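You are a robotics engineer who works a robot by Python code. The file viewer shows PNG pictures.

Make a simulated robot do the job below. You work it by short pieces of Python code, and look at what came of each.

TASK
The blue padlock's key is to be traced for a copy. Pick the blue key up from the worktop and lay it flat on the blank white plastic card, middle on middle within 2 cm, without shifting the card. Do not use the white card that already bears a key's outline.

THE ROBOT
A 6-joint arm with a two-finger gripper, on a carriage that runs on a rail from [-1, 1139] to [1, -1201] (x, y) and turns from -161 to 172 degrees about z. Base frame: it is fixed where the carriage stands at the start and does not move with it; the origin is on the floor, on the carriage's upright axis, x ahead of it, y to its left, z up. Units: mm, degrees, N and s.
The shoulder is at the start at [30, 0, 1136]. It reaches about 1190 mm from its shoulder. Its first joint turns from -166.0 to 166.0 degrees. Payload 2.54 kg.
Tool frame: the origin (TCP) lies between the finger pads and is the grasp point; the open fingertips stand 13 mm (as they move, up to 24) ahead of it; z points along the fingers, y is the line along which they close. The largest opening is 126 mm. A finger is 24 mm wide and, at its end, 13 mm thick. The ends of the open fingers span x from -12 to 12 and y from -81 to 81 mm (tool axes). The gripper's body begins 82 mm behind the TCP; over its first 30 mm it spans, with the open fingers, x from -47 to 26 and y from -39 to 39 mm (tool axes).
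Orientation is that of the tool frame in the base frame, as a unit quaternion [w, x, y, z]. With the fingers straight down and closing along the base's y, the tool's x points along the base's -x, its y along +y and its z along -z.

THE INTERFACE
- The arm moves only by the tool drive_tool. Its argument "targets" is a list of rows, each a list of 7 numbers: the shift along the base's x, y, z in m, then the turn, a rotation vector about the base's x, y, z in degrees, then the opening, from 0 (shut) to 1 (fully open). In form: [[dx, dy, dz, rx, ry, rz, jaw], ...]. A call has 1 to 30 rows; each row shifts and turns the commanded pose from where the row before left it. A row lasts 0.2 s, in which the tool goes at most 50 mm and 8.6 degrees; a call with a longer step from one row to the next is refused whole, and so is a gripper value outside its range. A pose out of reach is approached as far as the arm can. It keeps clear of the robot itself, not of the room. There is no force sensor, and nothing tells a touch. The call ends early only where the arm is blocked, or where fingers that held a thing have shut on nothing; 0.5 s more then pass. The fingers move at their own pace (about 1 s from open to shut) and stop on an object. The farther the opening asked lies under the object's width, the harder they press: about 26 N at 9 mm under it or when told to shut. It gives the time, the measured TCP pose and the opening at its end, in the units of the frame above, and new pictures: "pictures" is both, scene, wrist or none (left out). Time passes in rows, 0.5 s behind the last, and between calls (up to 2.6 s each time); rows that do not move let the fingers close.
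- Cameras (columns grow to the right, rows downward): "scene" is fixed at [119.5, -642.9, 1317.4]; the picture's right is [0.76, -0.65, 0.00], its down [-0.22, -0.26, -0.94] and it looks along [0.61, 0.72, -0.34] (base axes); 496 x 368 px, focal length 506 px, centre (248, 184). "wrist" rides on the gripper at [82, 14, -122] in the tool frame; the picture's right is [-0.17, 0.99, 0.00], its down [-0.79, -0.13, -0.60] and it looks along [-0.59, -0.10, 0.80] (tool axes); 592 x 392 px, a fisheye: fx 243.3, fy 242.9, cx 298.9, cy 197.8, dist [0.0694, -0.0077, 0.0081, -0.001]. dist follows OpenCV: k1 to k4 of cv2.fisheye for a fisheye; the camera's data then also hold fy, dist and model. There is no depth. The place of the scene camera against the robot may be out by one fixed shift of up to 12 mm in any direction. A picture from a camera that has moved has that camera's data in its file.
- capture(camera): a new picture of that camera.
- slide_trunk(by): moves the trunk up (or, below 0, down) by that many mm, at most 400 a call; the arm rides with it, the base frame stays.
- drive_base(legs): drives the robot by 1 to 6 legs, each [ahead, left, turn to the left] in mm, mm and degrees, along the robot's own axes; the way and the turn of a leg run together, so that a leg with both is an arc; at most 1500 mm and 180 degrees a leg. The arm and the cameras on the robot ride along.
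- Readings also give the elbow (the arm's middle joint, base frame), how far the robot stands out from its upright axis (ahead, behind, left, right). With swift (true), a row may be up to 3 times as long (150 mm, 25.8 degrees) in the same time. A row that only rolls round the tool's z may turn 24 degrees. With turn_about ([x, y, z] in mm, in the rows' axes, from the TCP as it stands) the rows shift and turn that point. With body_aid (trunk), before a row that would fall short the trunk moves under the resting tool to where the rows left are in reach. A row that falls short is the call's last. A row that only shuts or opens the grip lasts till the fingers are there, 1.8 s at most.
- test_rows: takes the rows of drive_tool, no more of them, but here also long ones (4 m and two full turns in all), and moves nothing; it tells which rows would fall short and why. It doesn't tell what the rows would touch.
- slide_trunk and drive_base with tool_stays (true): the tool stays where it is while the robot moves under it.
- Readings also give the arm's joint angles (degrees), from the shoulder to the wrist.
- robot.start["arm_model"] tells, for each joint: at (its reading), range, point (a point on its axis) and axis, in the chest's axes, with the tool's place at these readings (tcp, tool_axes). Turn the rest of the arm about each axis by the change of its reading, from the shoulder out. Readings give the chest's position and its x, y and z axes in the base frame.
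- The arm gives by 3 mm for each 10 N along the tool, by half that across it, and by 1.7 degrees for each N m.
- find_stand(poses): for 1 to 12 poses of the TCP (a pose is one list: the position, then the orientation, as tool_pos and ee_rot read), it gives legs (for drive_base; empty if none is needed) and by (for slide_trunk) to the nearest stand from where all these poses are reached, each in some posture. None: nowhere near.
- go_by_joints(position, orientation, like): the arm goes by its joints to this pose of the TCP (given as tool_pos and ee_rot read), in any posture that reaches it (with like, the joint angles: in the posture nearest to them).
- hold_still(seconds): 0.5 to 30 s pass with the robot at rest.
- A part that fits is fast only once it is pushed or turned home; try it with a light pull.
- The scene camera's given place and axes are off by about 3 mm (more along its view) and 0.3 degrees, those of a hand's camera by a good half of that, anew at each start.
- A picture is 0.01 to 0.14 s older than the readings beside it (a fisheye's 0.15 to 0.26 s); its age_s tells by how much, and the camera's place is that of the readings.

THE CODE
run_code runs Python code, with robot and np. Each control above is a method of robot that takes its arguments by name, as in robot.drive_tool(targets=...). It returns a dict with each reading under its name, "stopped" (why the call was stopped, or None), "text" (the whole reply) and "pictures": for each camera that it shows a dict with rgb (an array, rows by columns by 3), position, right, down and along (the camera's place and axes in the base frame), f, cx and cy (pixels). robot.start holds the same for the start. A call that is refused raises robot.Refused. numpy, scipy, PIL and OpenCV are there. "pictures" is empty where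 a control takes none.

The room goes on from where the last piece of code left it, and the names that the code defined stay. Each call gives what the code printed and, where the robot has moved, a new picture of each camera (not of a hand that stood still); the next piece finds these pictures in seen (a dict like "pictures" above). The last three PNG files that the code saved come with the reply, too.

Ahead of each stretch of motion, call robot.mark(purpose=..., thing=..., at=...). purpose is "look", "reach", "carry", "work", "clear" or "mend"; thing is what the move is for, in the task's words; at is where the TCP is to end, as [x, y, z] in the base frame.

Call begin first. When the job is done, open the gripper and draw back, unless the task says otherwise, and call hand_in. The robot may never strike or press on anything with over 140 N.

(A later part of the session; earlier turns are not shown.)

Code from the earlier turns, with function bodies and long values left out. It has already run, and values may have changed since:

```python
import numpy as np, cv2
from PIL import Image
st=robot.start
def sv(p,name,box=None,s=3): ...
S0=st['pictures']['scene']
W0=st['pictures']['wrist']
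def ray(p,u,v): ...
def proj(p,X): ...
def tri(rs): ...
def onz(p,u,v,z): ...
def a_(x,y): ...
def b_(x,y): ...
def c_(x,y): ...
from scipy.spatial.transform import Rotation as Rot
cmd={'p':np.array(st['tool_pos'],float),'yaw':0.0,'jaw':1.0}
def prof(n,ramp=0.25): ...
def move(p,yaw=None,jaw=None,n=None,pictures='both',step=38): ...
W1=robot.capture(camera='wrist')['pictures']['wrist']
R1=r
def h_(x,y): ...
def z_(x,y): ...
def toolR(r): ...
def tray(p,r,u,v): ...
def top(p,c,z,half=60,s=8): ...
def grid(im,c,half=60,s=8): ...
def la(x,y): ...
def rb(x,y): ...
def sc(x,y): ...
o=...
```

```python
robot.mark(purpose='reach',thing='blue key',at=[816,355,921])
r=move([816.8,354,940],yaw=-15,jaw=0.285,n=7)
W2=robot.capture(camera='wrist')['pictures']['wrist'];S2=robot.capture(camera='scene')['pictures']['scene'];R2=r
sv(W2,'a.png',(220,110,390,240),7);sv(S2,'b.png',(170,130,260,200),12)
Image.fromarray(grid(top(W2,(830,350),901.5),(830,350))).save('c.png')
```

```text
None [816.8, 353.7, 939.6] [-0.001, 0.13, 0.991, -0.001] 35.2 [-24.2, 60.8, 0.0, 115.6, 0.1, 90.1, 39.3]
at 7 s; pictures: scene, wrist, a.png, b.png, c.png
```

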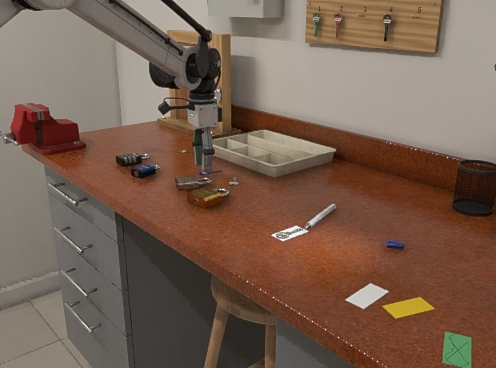

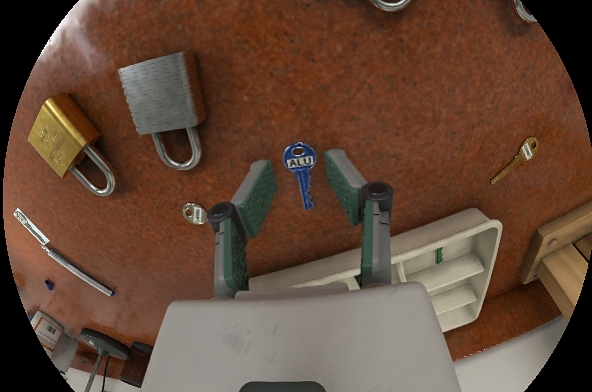

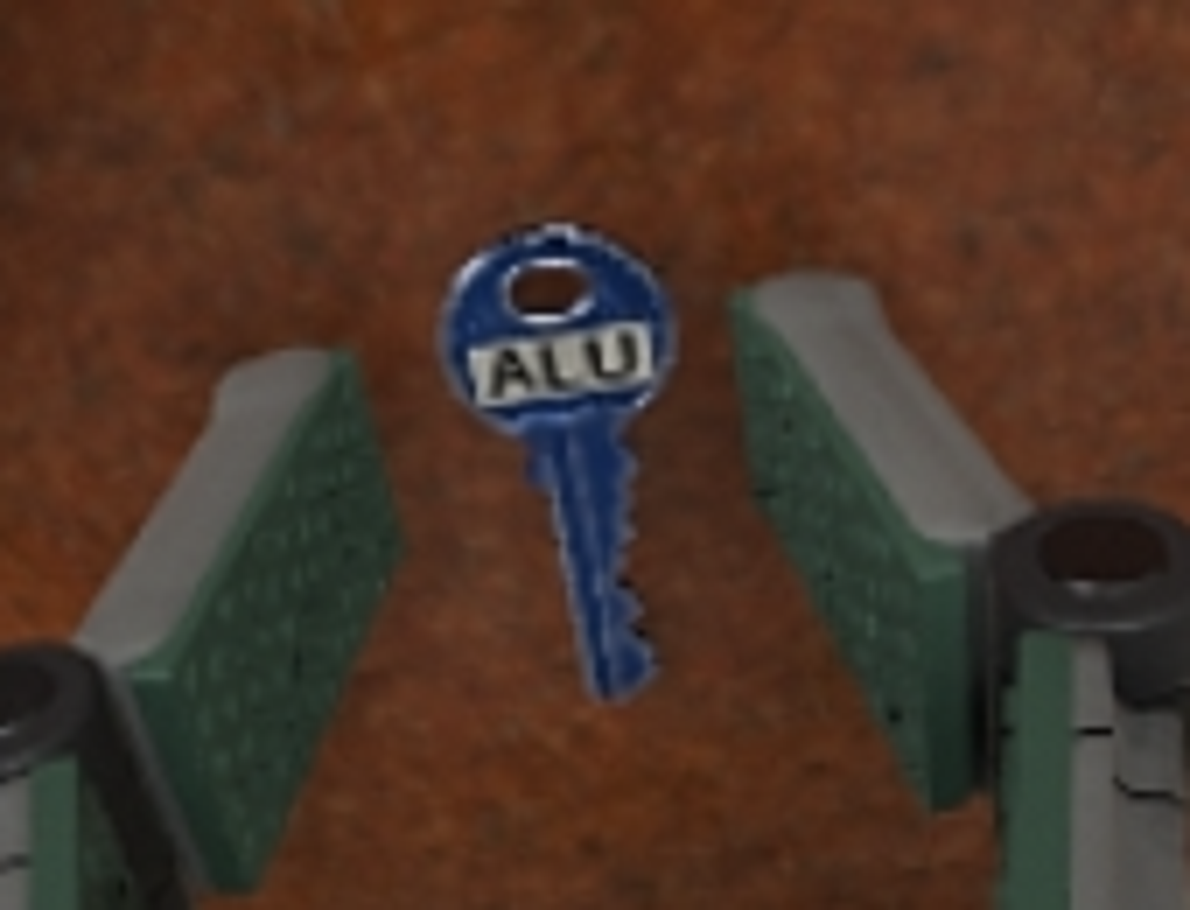

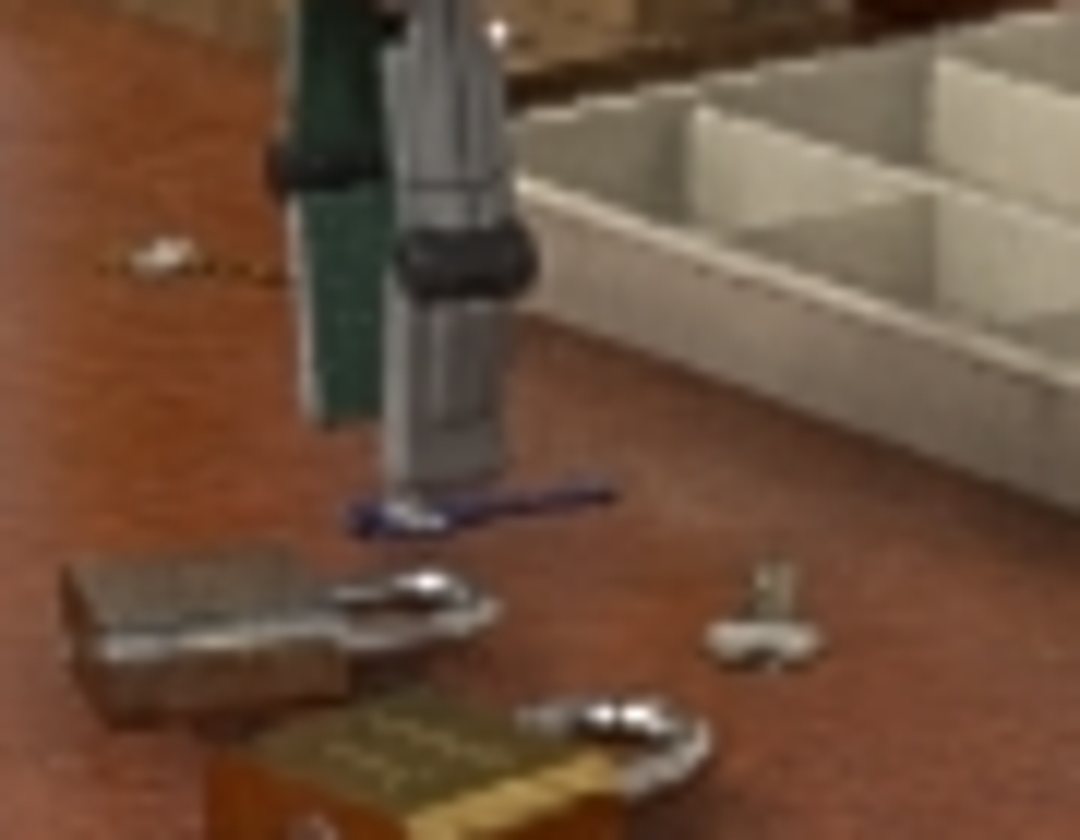

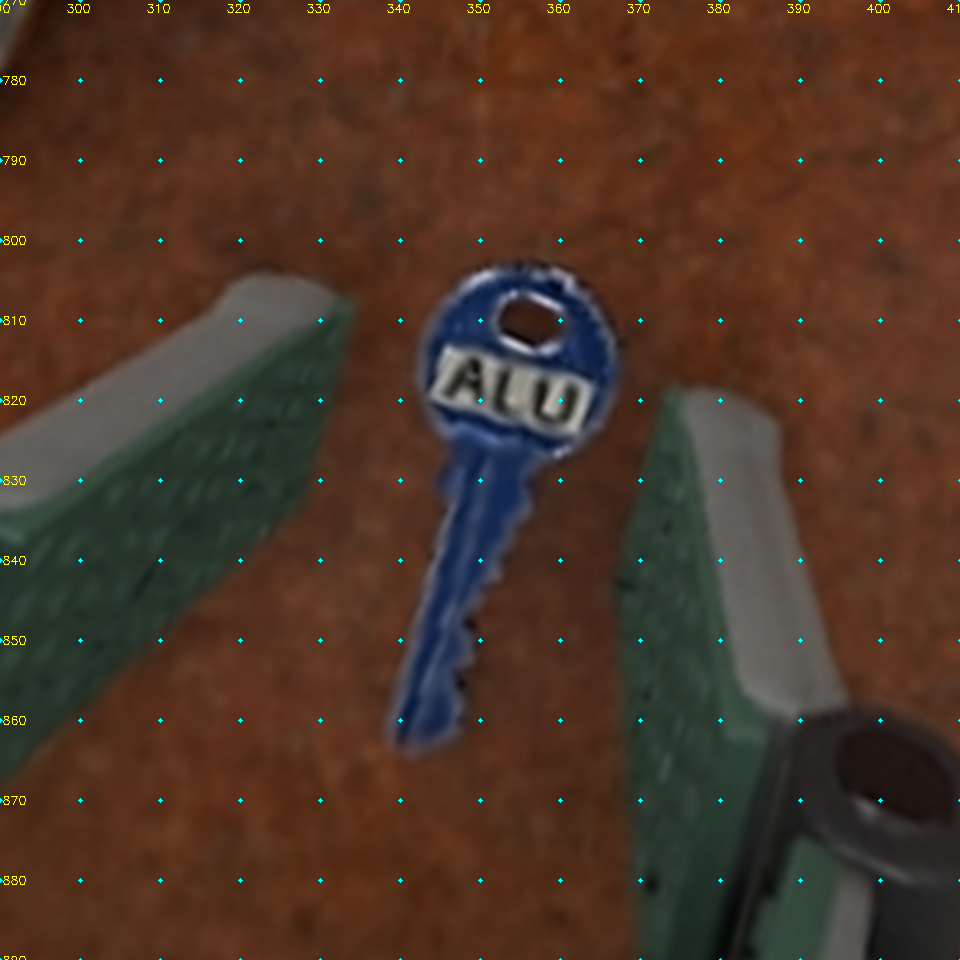

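```python
def hp(im):
    g=cv2.cvtColor(im,cv2.COLOR_RGB2GRAY).astype('f4');return cv2.GaussianBlur(g,(0,0),1.5)-cv2.GaussianBlur(g,(0,0),12)
def zfit(A,B,c,half=20,zs=np.arange(892,908,.5)):
    out=[]
    for z in zs:
        a=hp(top(A,c,z,half,2));b=hp(top(B,c,z,half,2));out.append(np.corrcoef(a.ravel(),b.ravel())[0,1])
    i=int(np.argmax(out));return zs[i],round(out[i],2)
for c in [(780,350),(740,350),(790,410),(820,440),(790,480),(860,460),(680,350),(816,355)]:
    print(c,zfit(W1,W2,c,half=20 if c!=(816,355) else 13))
def y_(x,y): return (220+x/7-.5,110+y/7-.5)
for k,w,sx in [('Ln',(354,350),1),('Lf',(408,545),-1),('Rn',(728,296),1),('Rf',(750,500),-1)]:
    o,d=tray(W2,R2,*y_(*w));print(k,o+d*(sx*11.3-o[0])/d[0])
print(onz(W2,*y_(558,330),901.5),onz(W2,*y_(440,345),901),onz(W2,*y_(678,315),901))
```

```text
(780, 350) (np.float64(900.5), np.float64(0.94))
(740, 350) (np.float64(902.5), np.float64(0.95))
(790, 410) (np.float64(897.0), np.float64(0.98))
(820, 440) (np.float64(898.5), np.float64(0.97))
(790, 480) (np.float64(898.5), np.float64(0.98))
(860, 460) (np.float64(899.0), np.float64(0.98))
(680, 350) (np.float64(905.5), np.float64(-0.08))
(816, 355) (np.float64(902.0), np.float64(0.87))
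Ln [ 11.3 -17.1  22.3]
Lf [-11.3 -16.7  21.6]
Rn [11.3 18.8 21.7]
Rf [-11.3  18.5  21. ]
[815.  355.3 901.5] [811.6 343.1 901. ] [818.8 367.5 901. ]
at 7 s; pictures: none, as the robot has not moved
```

```python
r=move([816.5,354.4,920.3],n=5)
W3=robot.capture(camera='wrist')['pictures']['wrist'];R3=r
sv(W3,'a.png',(220,110,390,240),7);sv(r['pictures']['scene'],'b.png',(170,130,260,200),12)
Image.fromarray(grid(top(W3,(830,350),901.5),(830,350))).save('c.png')
print(W3['position'],W2['position'])
for c in [(780,350),(790,410),(820,440),(790,480),(860,460)]:
    print(c,zfit(W1,W3,c))
```

```text
None [815.9, 354.7, 923.5] [-0.001, 0.13, 0.991, -0.001] 35.2 [-24.3, 62.0, 0.0, 116.9, 0.0, 90.0, 39.5]
[ 739.7  389.1 1046.1] [ 740.7  389.1 1062.5]
(780, 350) (np.float64(897.5), np.float64(0.45))
(790, 410) (np.float64(892.0), np.float64(0.81))
(820, 440) (np.float64(894.0), np.float64(0.9))
(790, 480) (np.float64(893.5), np.float64(0.95))
(860, 460) (np.float64(896.0), np.float64(0.91))
at 8 s; pictures: scene, wrist, a.png, b.png, c.png
```

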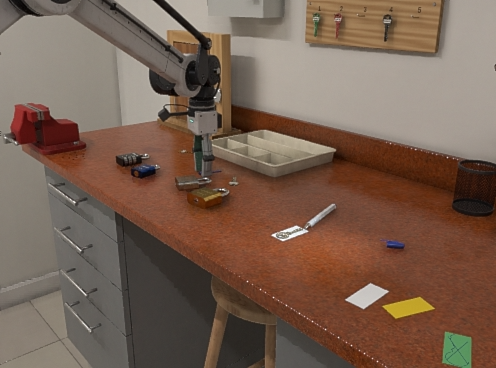

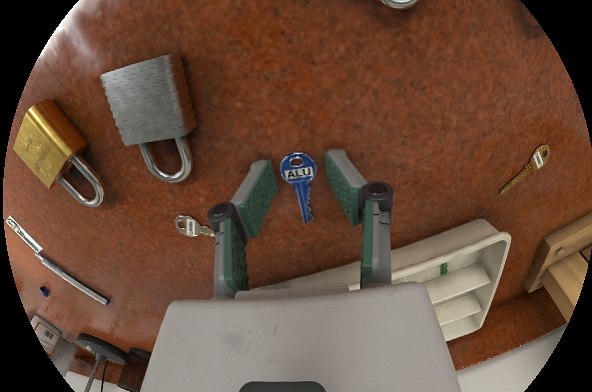

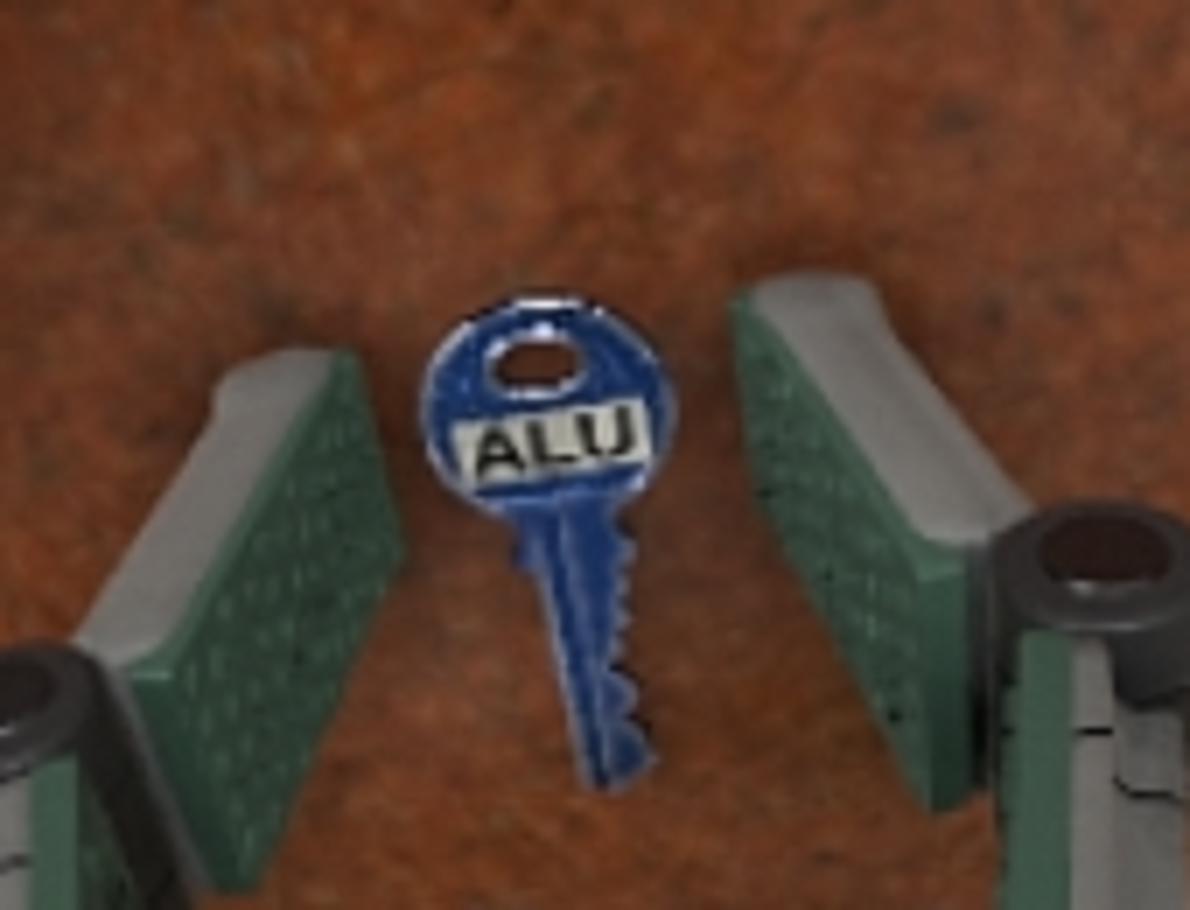

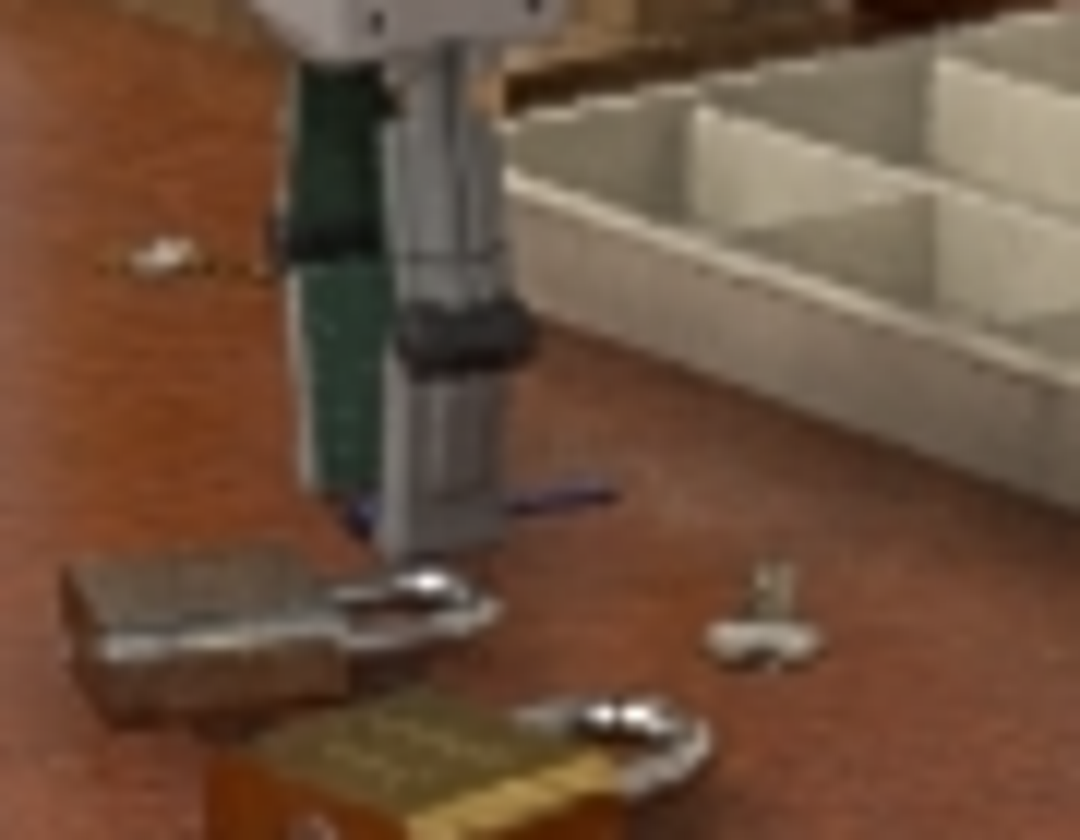

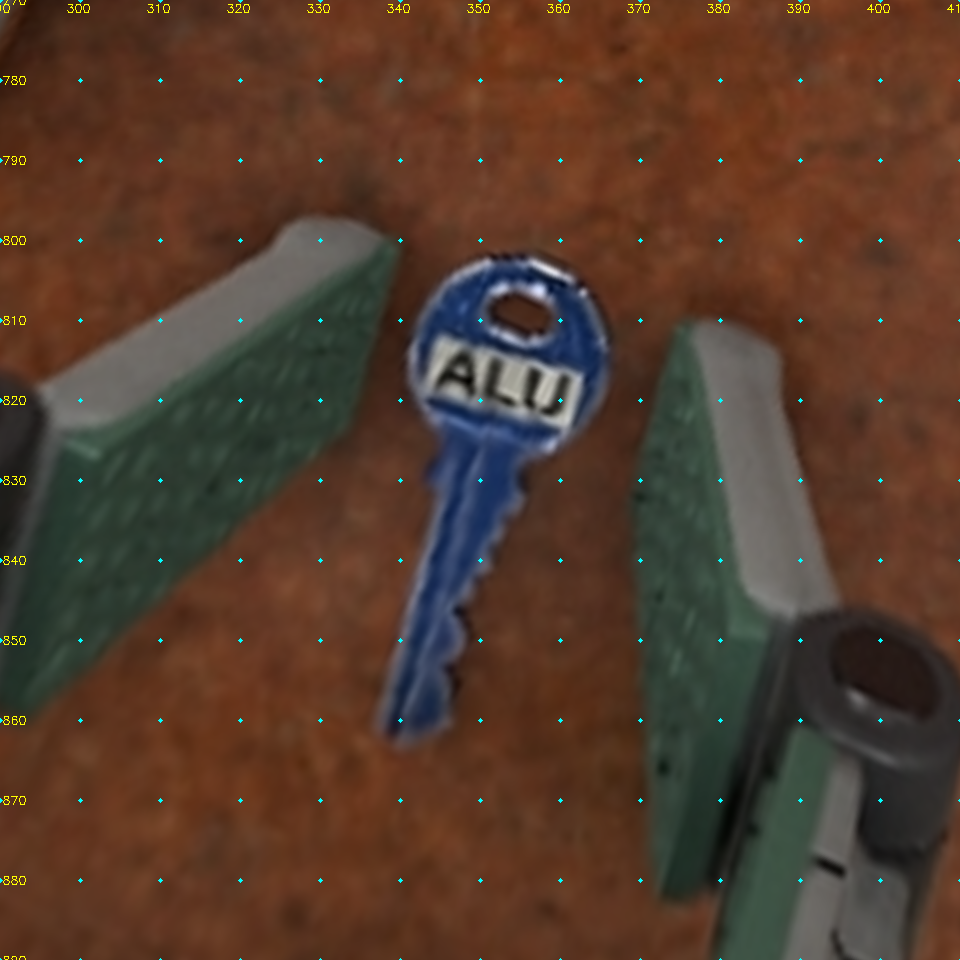

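```python
robot.mark(purpose='reach',thing='blue key',at=[816,354,923])
rows=[[0,0,0.0015,0,0,0,0.25],[0,0,0.0002,0,0,0,0.21],[0,0,0,0,0,0,0.17],[0,0,0,0,0,0,0.13]]
r=robot.drive_tool(targets=rows,pictures='both');cmd['p']=cmd['p']+[0,0,1.7];cmd['jaw']=0.13
print(r['stopped'],r['tool_pos'],r['ee_rot'],r['finger_gap'])
W4=robot.capture(camera='wrist')['pictures']['wrist'];R4=r
sv(W4,'a.png',(220,110,390,240),7)
```

```text
None [815.4, 354.2, 923.6] [-0.001, 0.131, 0.991, -0.001] 15.3
at 10 s; pictures: scene, wrist, a.png
```

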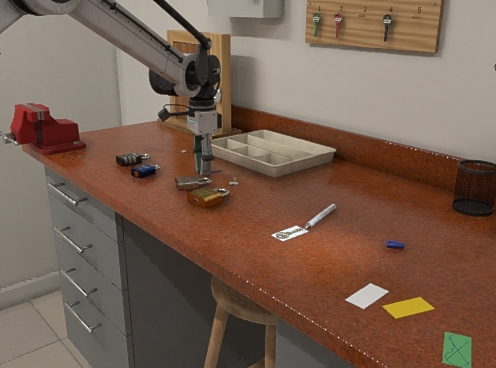

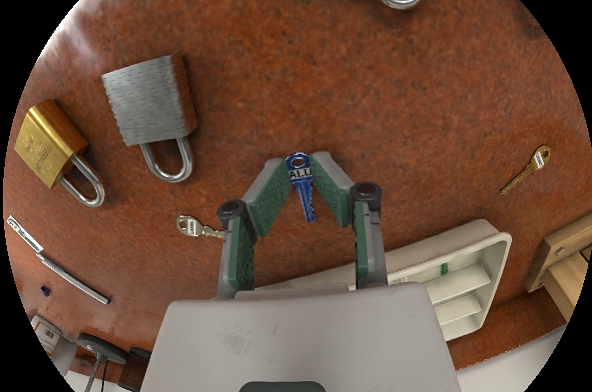

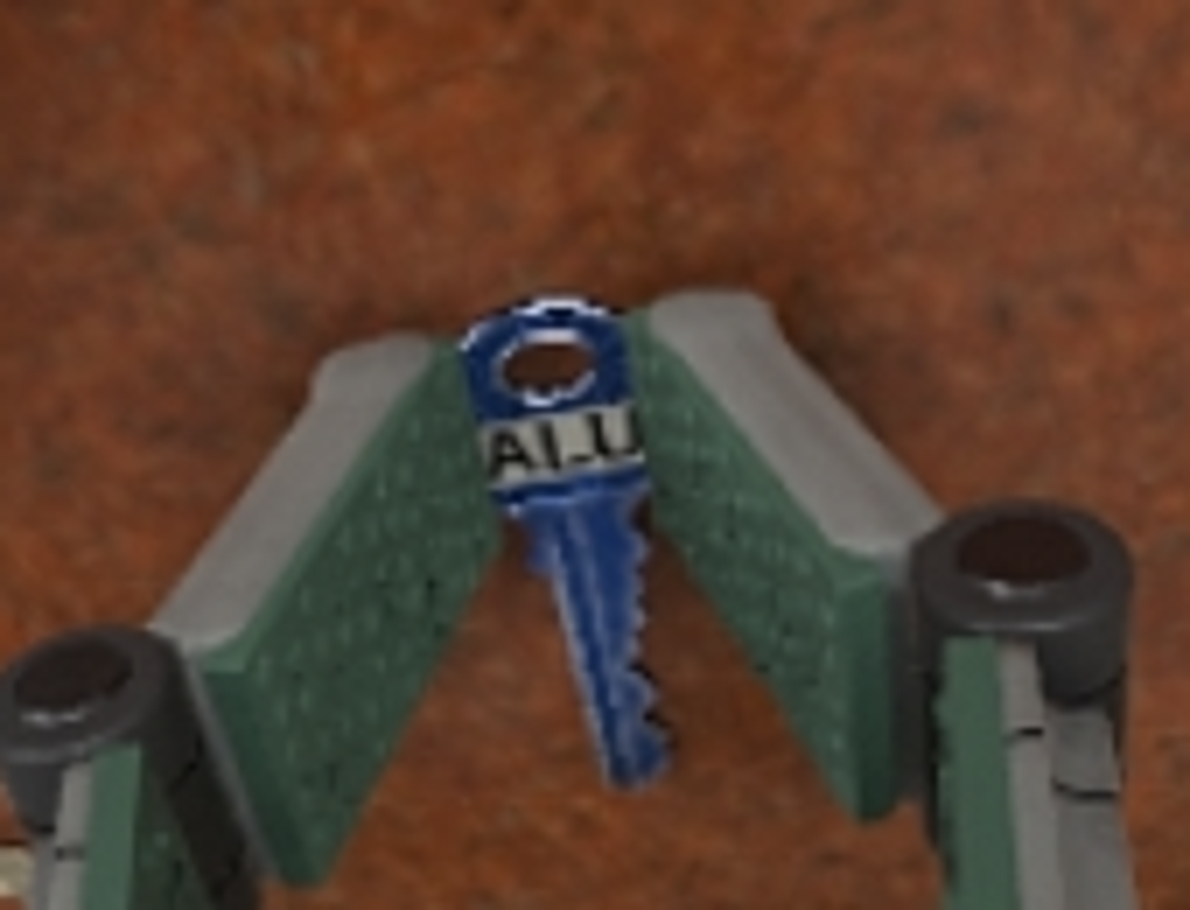

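```python
for k,w,sx in [('Ln',(455,340),1),('Lf',(503,540),-1),('Lun',(250,665),1),('Rn',(620,312),1),('Rf',(652,515),-1),('Run',(845,592),1)]:
    o,d=tray(W4,R4,*y_(*w));print(k,o+d*(sx*11.3-o[0])/d[0])
def shift(A,B,box):
    x0,y0,x1,y1=box
    a=cv2.cvtColor(A['rgb'],cv2.COLOR_RGB2GRAY).astype('f4');b=cv2.cvtColor(B['rgb'],cv2.COLOR_RGB2GRAY).astype('f4')
    M=np.array([[1,0,x0],[0,1,y0]],'f4')
    cc,M=cv2.findTransformECC(a[y0:y1,x0:x1],b,M,cv2.MOTION_TRANSLATION,(3,100,1e-5),None,3)
    return round(cc,2),round(M[0,2]-x0,2),round(M[1,2]-y0,2)
print('bg',shift(W3,W4,(260,80,340,140)),'blade',shift(W3,W4,(297,200,322,226)))
print('tray rim',[onz(W1,*h_(*w),935) for w in [(525,475),(600,438),(670,403),(800,342)]])
print('tray corner',tri([ray(W1,*h_(940,318)),ray(W3,510,238)]))
Image.fromarray(grid(top(W1,(840,350),901,120,4),(840,350),120,4)).save('a.png')
Image.fromarray(grid(top(W4,(830,350),901.5),(830,350))).save('b.png')
print(robot.test_rows(targets=[[0.018,-0.004,0.012,0,0,-90,0.6],[0,0,-0.012,0,0,0,0.6]])['text'])
```

```text
Ln [11.3 -8.1 20.2]
Lf [-11.3  -7.8  19.4]
Lun [ 11.3 -21.2 -26.2]
Rn [11.3  7.5 20.8]
Rf [-11.3   7.4  20.1]
Run [ 11.3  21.8 -27.1]
bg (0.97, np.float32(1.36), np.float32(0.3)) blade (0.92, np.float32(2.51), np.float32(-0.1))
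tray rim [array([914.3, 235.7, 935. ]), array([910.4, 293. , 935. ]), array([907.2, 340.3, 935. ]), array([905.2, 419.9, 935. ])]
tray corner (array([934. , 504.8, 932.3]), [np.float64(0.926840249042861), np.float64(0.9268402490429799)])
every row is in reach
at 10 s; pictures: scene, wrist, a.png, b.png
```

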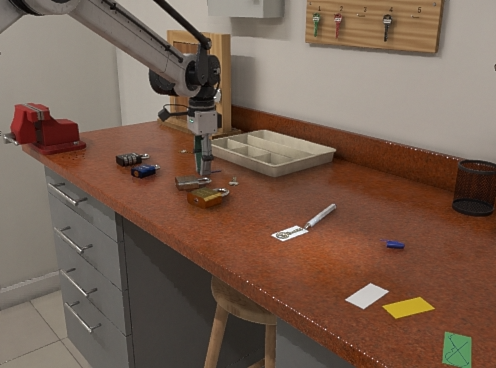

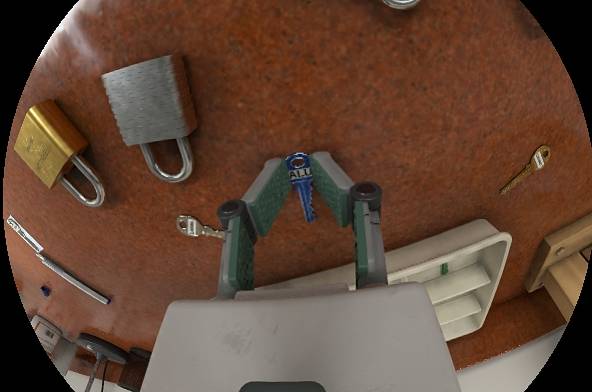

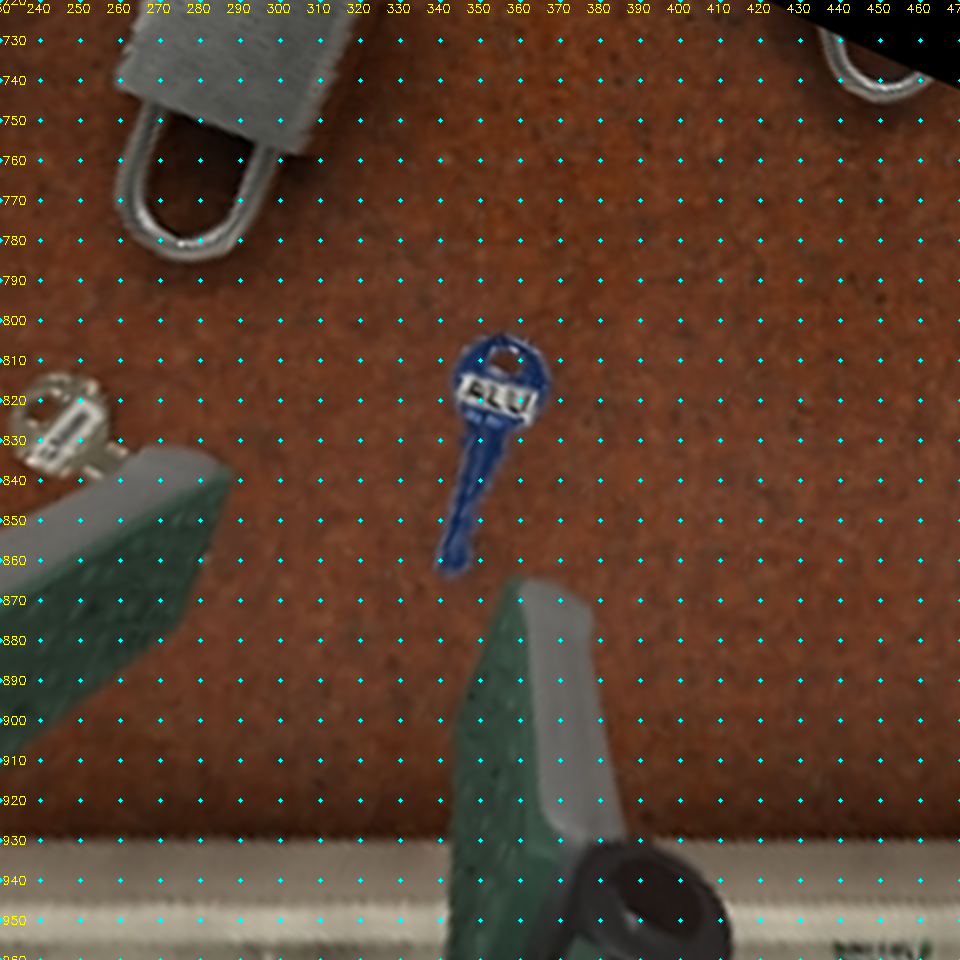

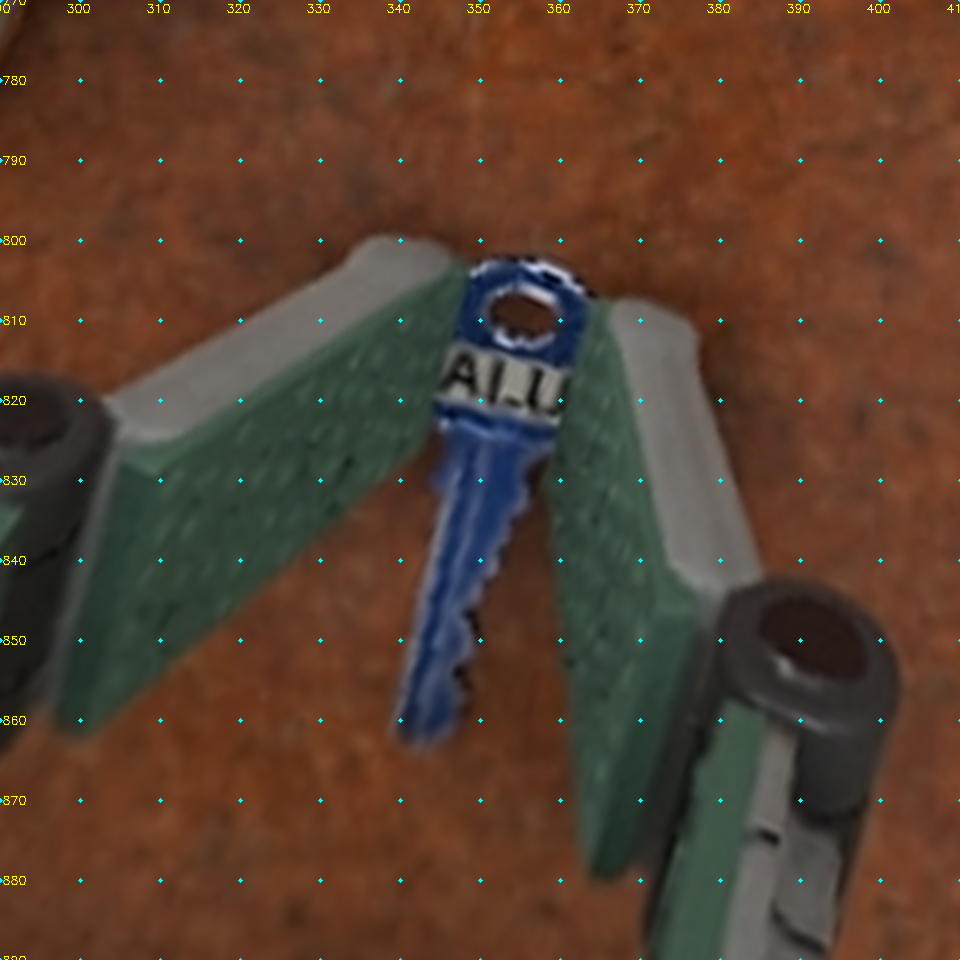

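```python
robot.mark(purpose='mend',thing='blue key',at=[833.5,350,921])
def path(P,Y,J,pictures='both'):
    rows=[];p=cmd['p'].copy();y=cmd['yaw']
    for pi,yi,ji in zip(P,Y,J):
        rows.append([float(v) for v in [*((np.array(pi)-p)/1000),0,0,yi-y,ji]]);p=np.array(pi,float);y=yi
    r=robot.drive_tool(targets=rows,pictures=pictures)
    cmd.update(p=p,yaw=y,jaw=J[-1])
    print(r['stopped'],r['tool_pos'],r['ee_rot'],r['finger_gap'],r['joint angles']);return r
p0=cmd['p'].copy();tg=np.array([833.8,350.0])
c=np.r_[0,0,np.cumsum(prof(14))]
zs=np.r_[926,931,934,935,np.linspace(935,931,12)]
P=[[*(p0[:2]+(tg-p0[:2])*ci),z] for ci,z in zip(c,zs)]
Y=list(-15-89*c);J=list(np.minimum(0.59,0.13+0.045*np.arange(1,17)))
r=path(P,Y,J)
W5=robot.capture(camera='wrist')['pictures']['wrist'];R5=r
sv(W5,'a.png',(200,100,410,240),6)
Image.fromarray(grid(top(W5,(830,350),901.5),(830,350))).save('b.png')
```

```text
None [832.6, 350.3, 930.3] [0.001, 0.789, 0.615, -0.002] 71.7 [-23.6, 63.5, 0.0, 114.2, -0.1, 90.2, 127.7]
at 14 s; pictures: scene, wrist, a.png, b.png
```

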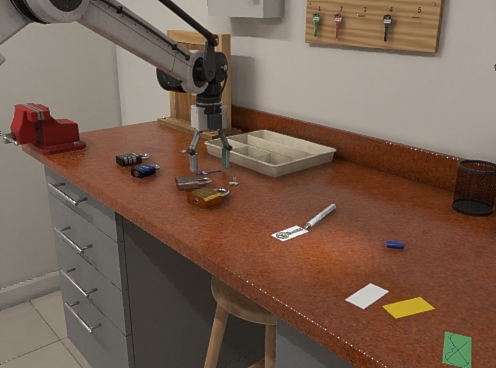

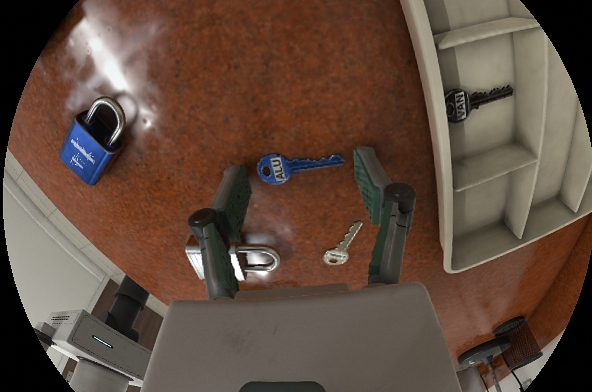

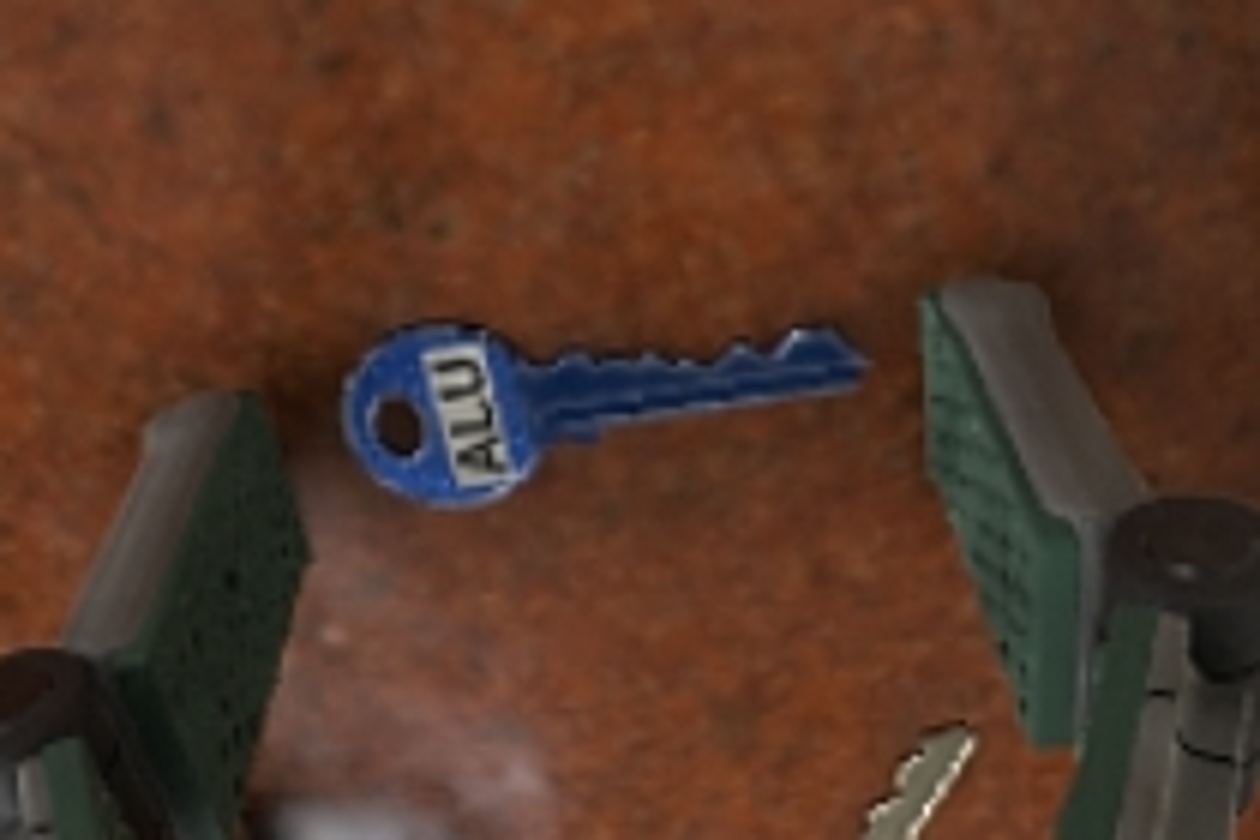

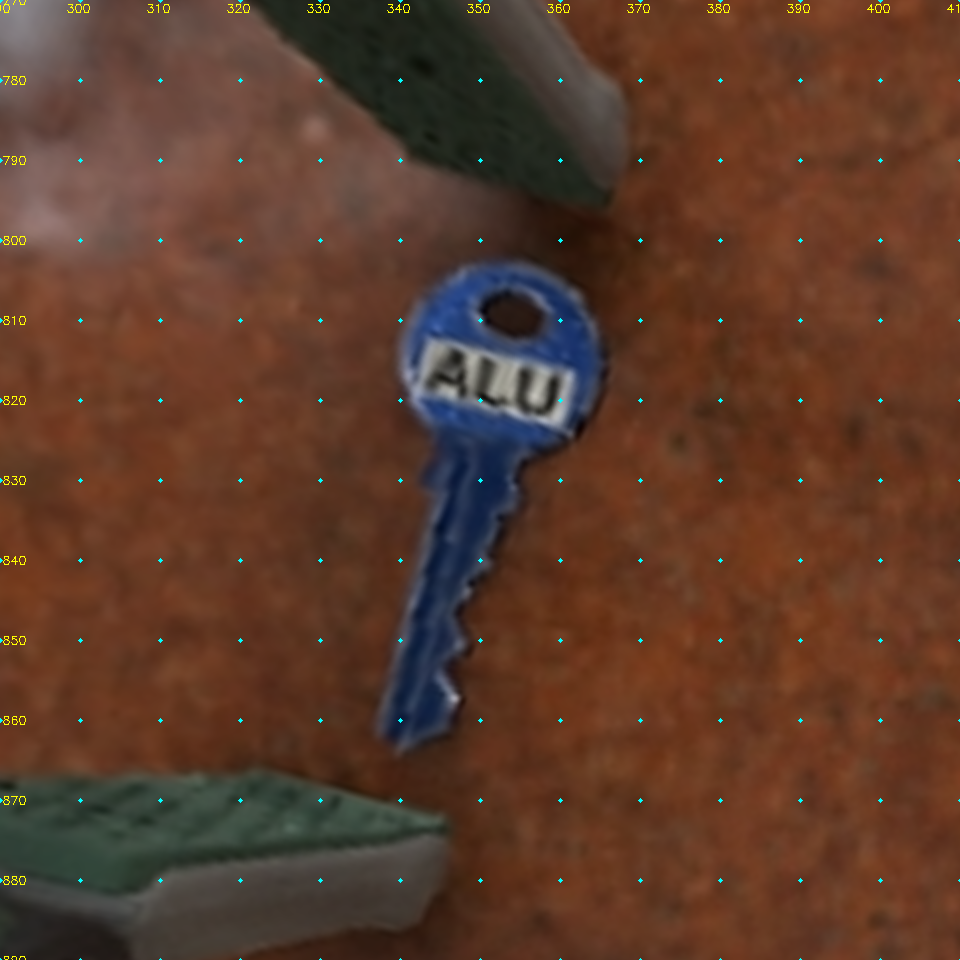

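```python
robot.mark(purpose='reach',thing='blue key',at=[833.5,349,921.5])
r=move([834.2,348.8,920.8],n=3,pictures='none')
if r['tool_pos'][2]>920.6:
    r=path([cmd['p']]*4,[-104]*4,[0.55,0.51,0.475,0.44])
W6=robot.capture(camera='wrist')['pictures']['wrist'];R6=r
sv(W6,'a.png',(200,100,410,240),6)
```

```text
None [832.2, 348.6, 921.8] [0.001, 0.788, 0.615, -0.001] 71.7 [-23.5, 64.0, 0.0, 115.0, -0.1, 90.1, 127.6]
None [833.0, 348.1, 926.0] [-0.001, 0.789, 0.615, 0.001] 54.3 [-23.5, 63.8, 0.0, 114.9, 0.1, 90.0, 127.5]
at 16 s; pictures: scene, wrist, a.png
```

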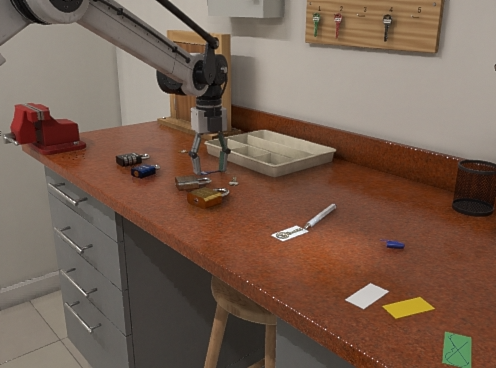

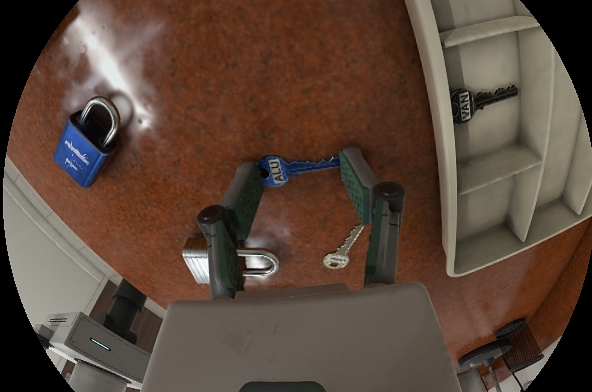

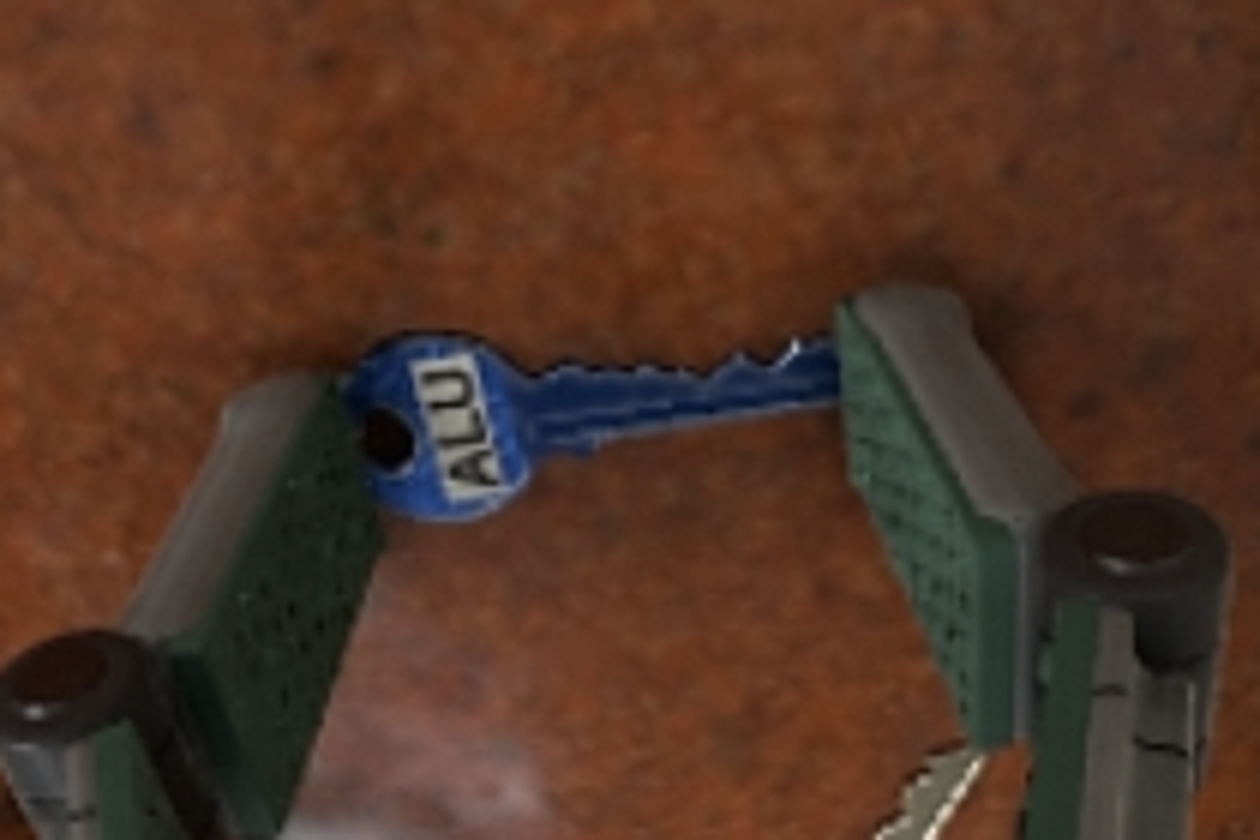

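```python
def x_(x,y): return (200+x/6-.5,100+y/6-.5)
for z in (901.5,902.5):
    a=onz(W5,*x_(343,430),z);b=onz(W5,*x_(868,360),z);print(a,b,np.linalg.norm(a-b))
robot.mark(purpose='mend',thing='blue key',at=[833.5,348.5,922])
x,y=834.2,348.8
r=path([[x,y,927],[x,y,928],[x,y,927.5],[x,y,924],[x,y,921.5],[x,y,920.8],[x,y,920.8]],[-104]*7,[0.44,0.56,0.56,0.56,0.56,0.56,0.515])
W7=robot.capture(camera='wrist')['pictures']['wrist'];R7=r
sv(W7,'a.png',(200,100,410,240),6)
Image.fromarray(grid(top(W7,(830,350),902),(830,350))).save('b.png')
```

```text
[803.  356.6 901.5] [864.1 340.3 901.5] 63.160881353670945
[803.5 357.1 902.5] [864.1 340.9 902.5] 62.74232017836505
None [832.5, 349.7, 923.1] [0.0, 0.789, 0.615, 0.001] 64.5 [-23.5, 63.9, 0.0, 115.1, 0.0, 90.0, 127.6]
at 18 s; pictures: scene, wrist, a.png, b.png
```

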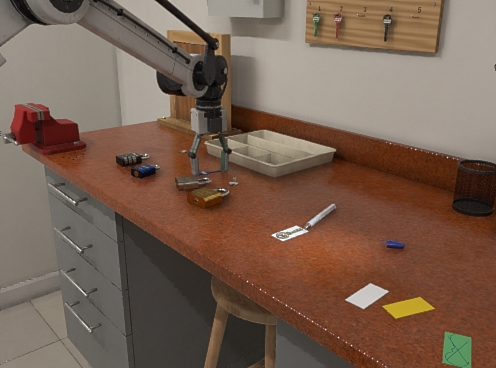

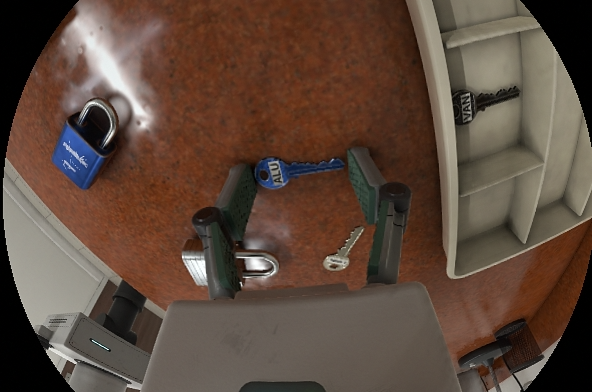

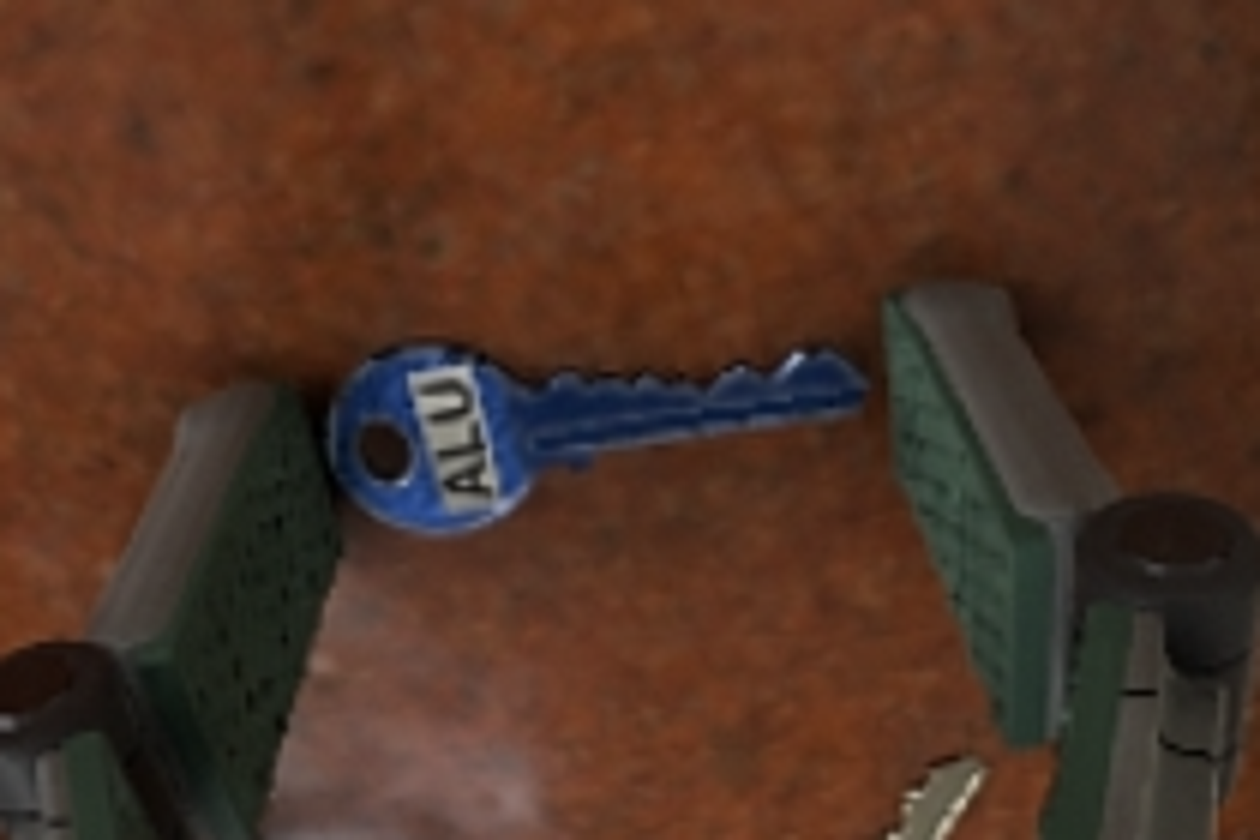

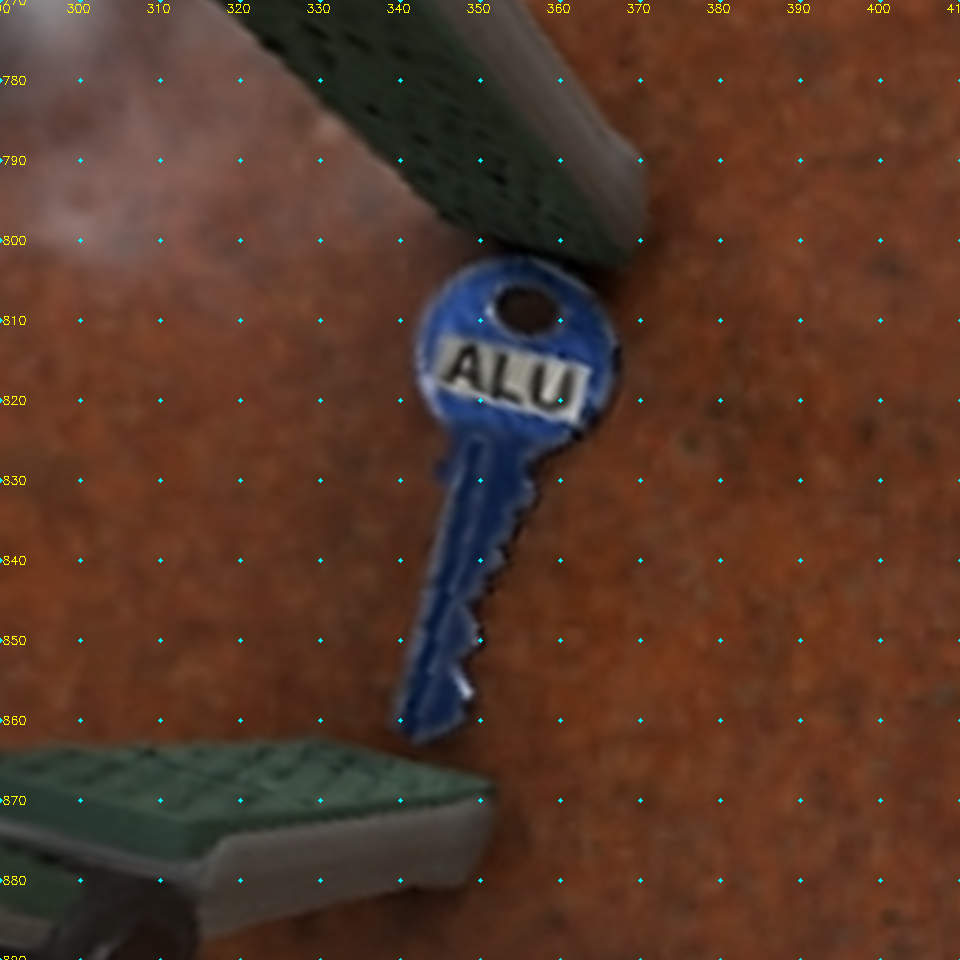

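```python
robot.mark(purpose='reach',thing='blue key',at=[833,349,923])
r=path([cmd['p']],[-104],[0.485])
W8=robot.capture(camera='wrist')['pictures']['wrist'];R8=r
sv(W8,'a.png',(200,100,410,240),6)
print('bg',shift(W7,W8,(260,80,340,140)),'bg2',shift(W7,W8,(280,200,330,260)),'key',shift(W7,W8,(262,158,292,188)))
```

```text
None [832.4, 349.0, 922.6] [-0.001, 0.789, 0.615, 0.001] 59.4 [-23.5, 63.8, 0.0, 115.1, 0.0, 90.0, 127.6]
bg (0.99, np.float32(0.09), np.float32(-0.42)) bg2 (0.99, np.float32(0.13), np.float32(-0.12)) key (0.97, np.float32(-0.03), np.float32(-0.44))
at 19 s; pictures: scene, wrist, a.png
```

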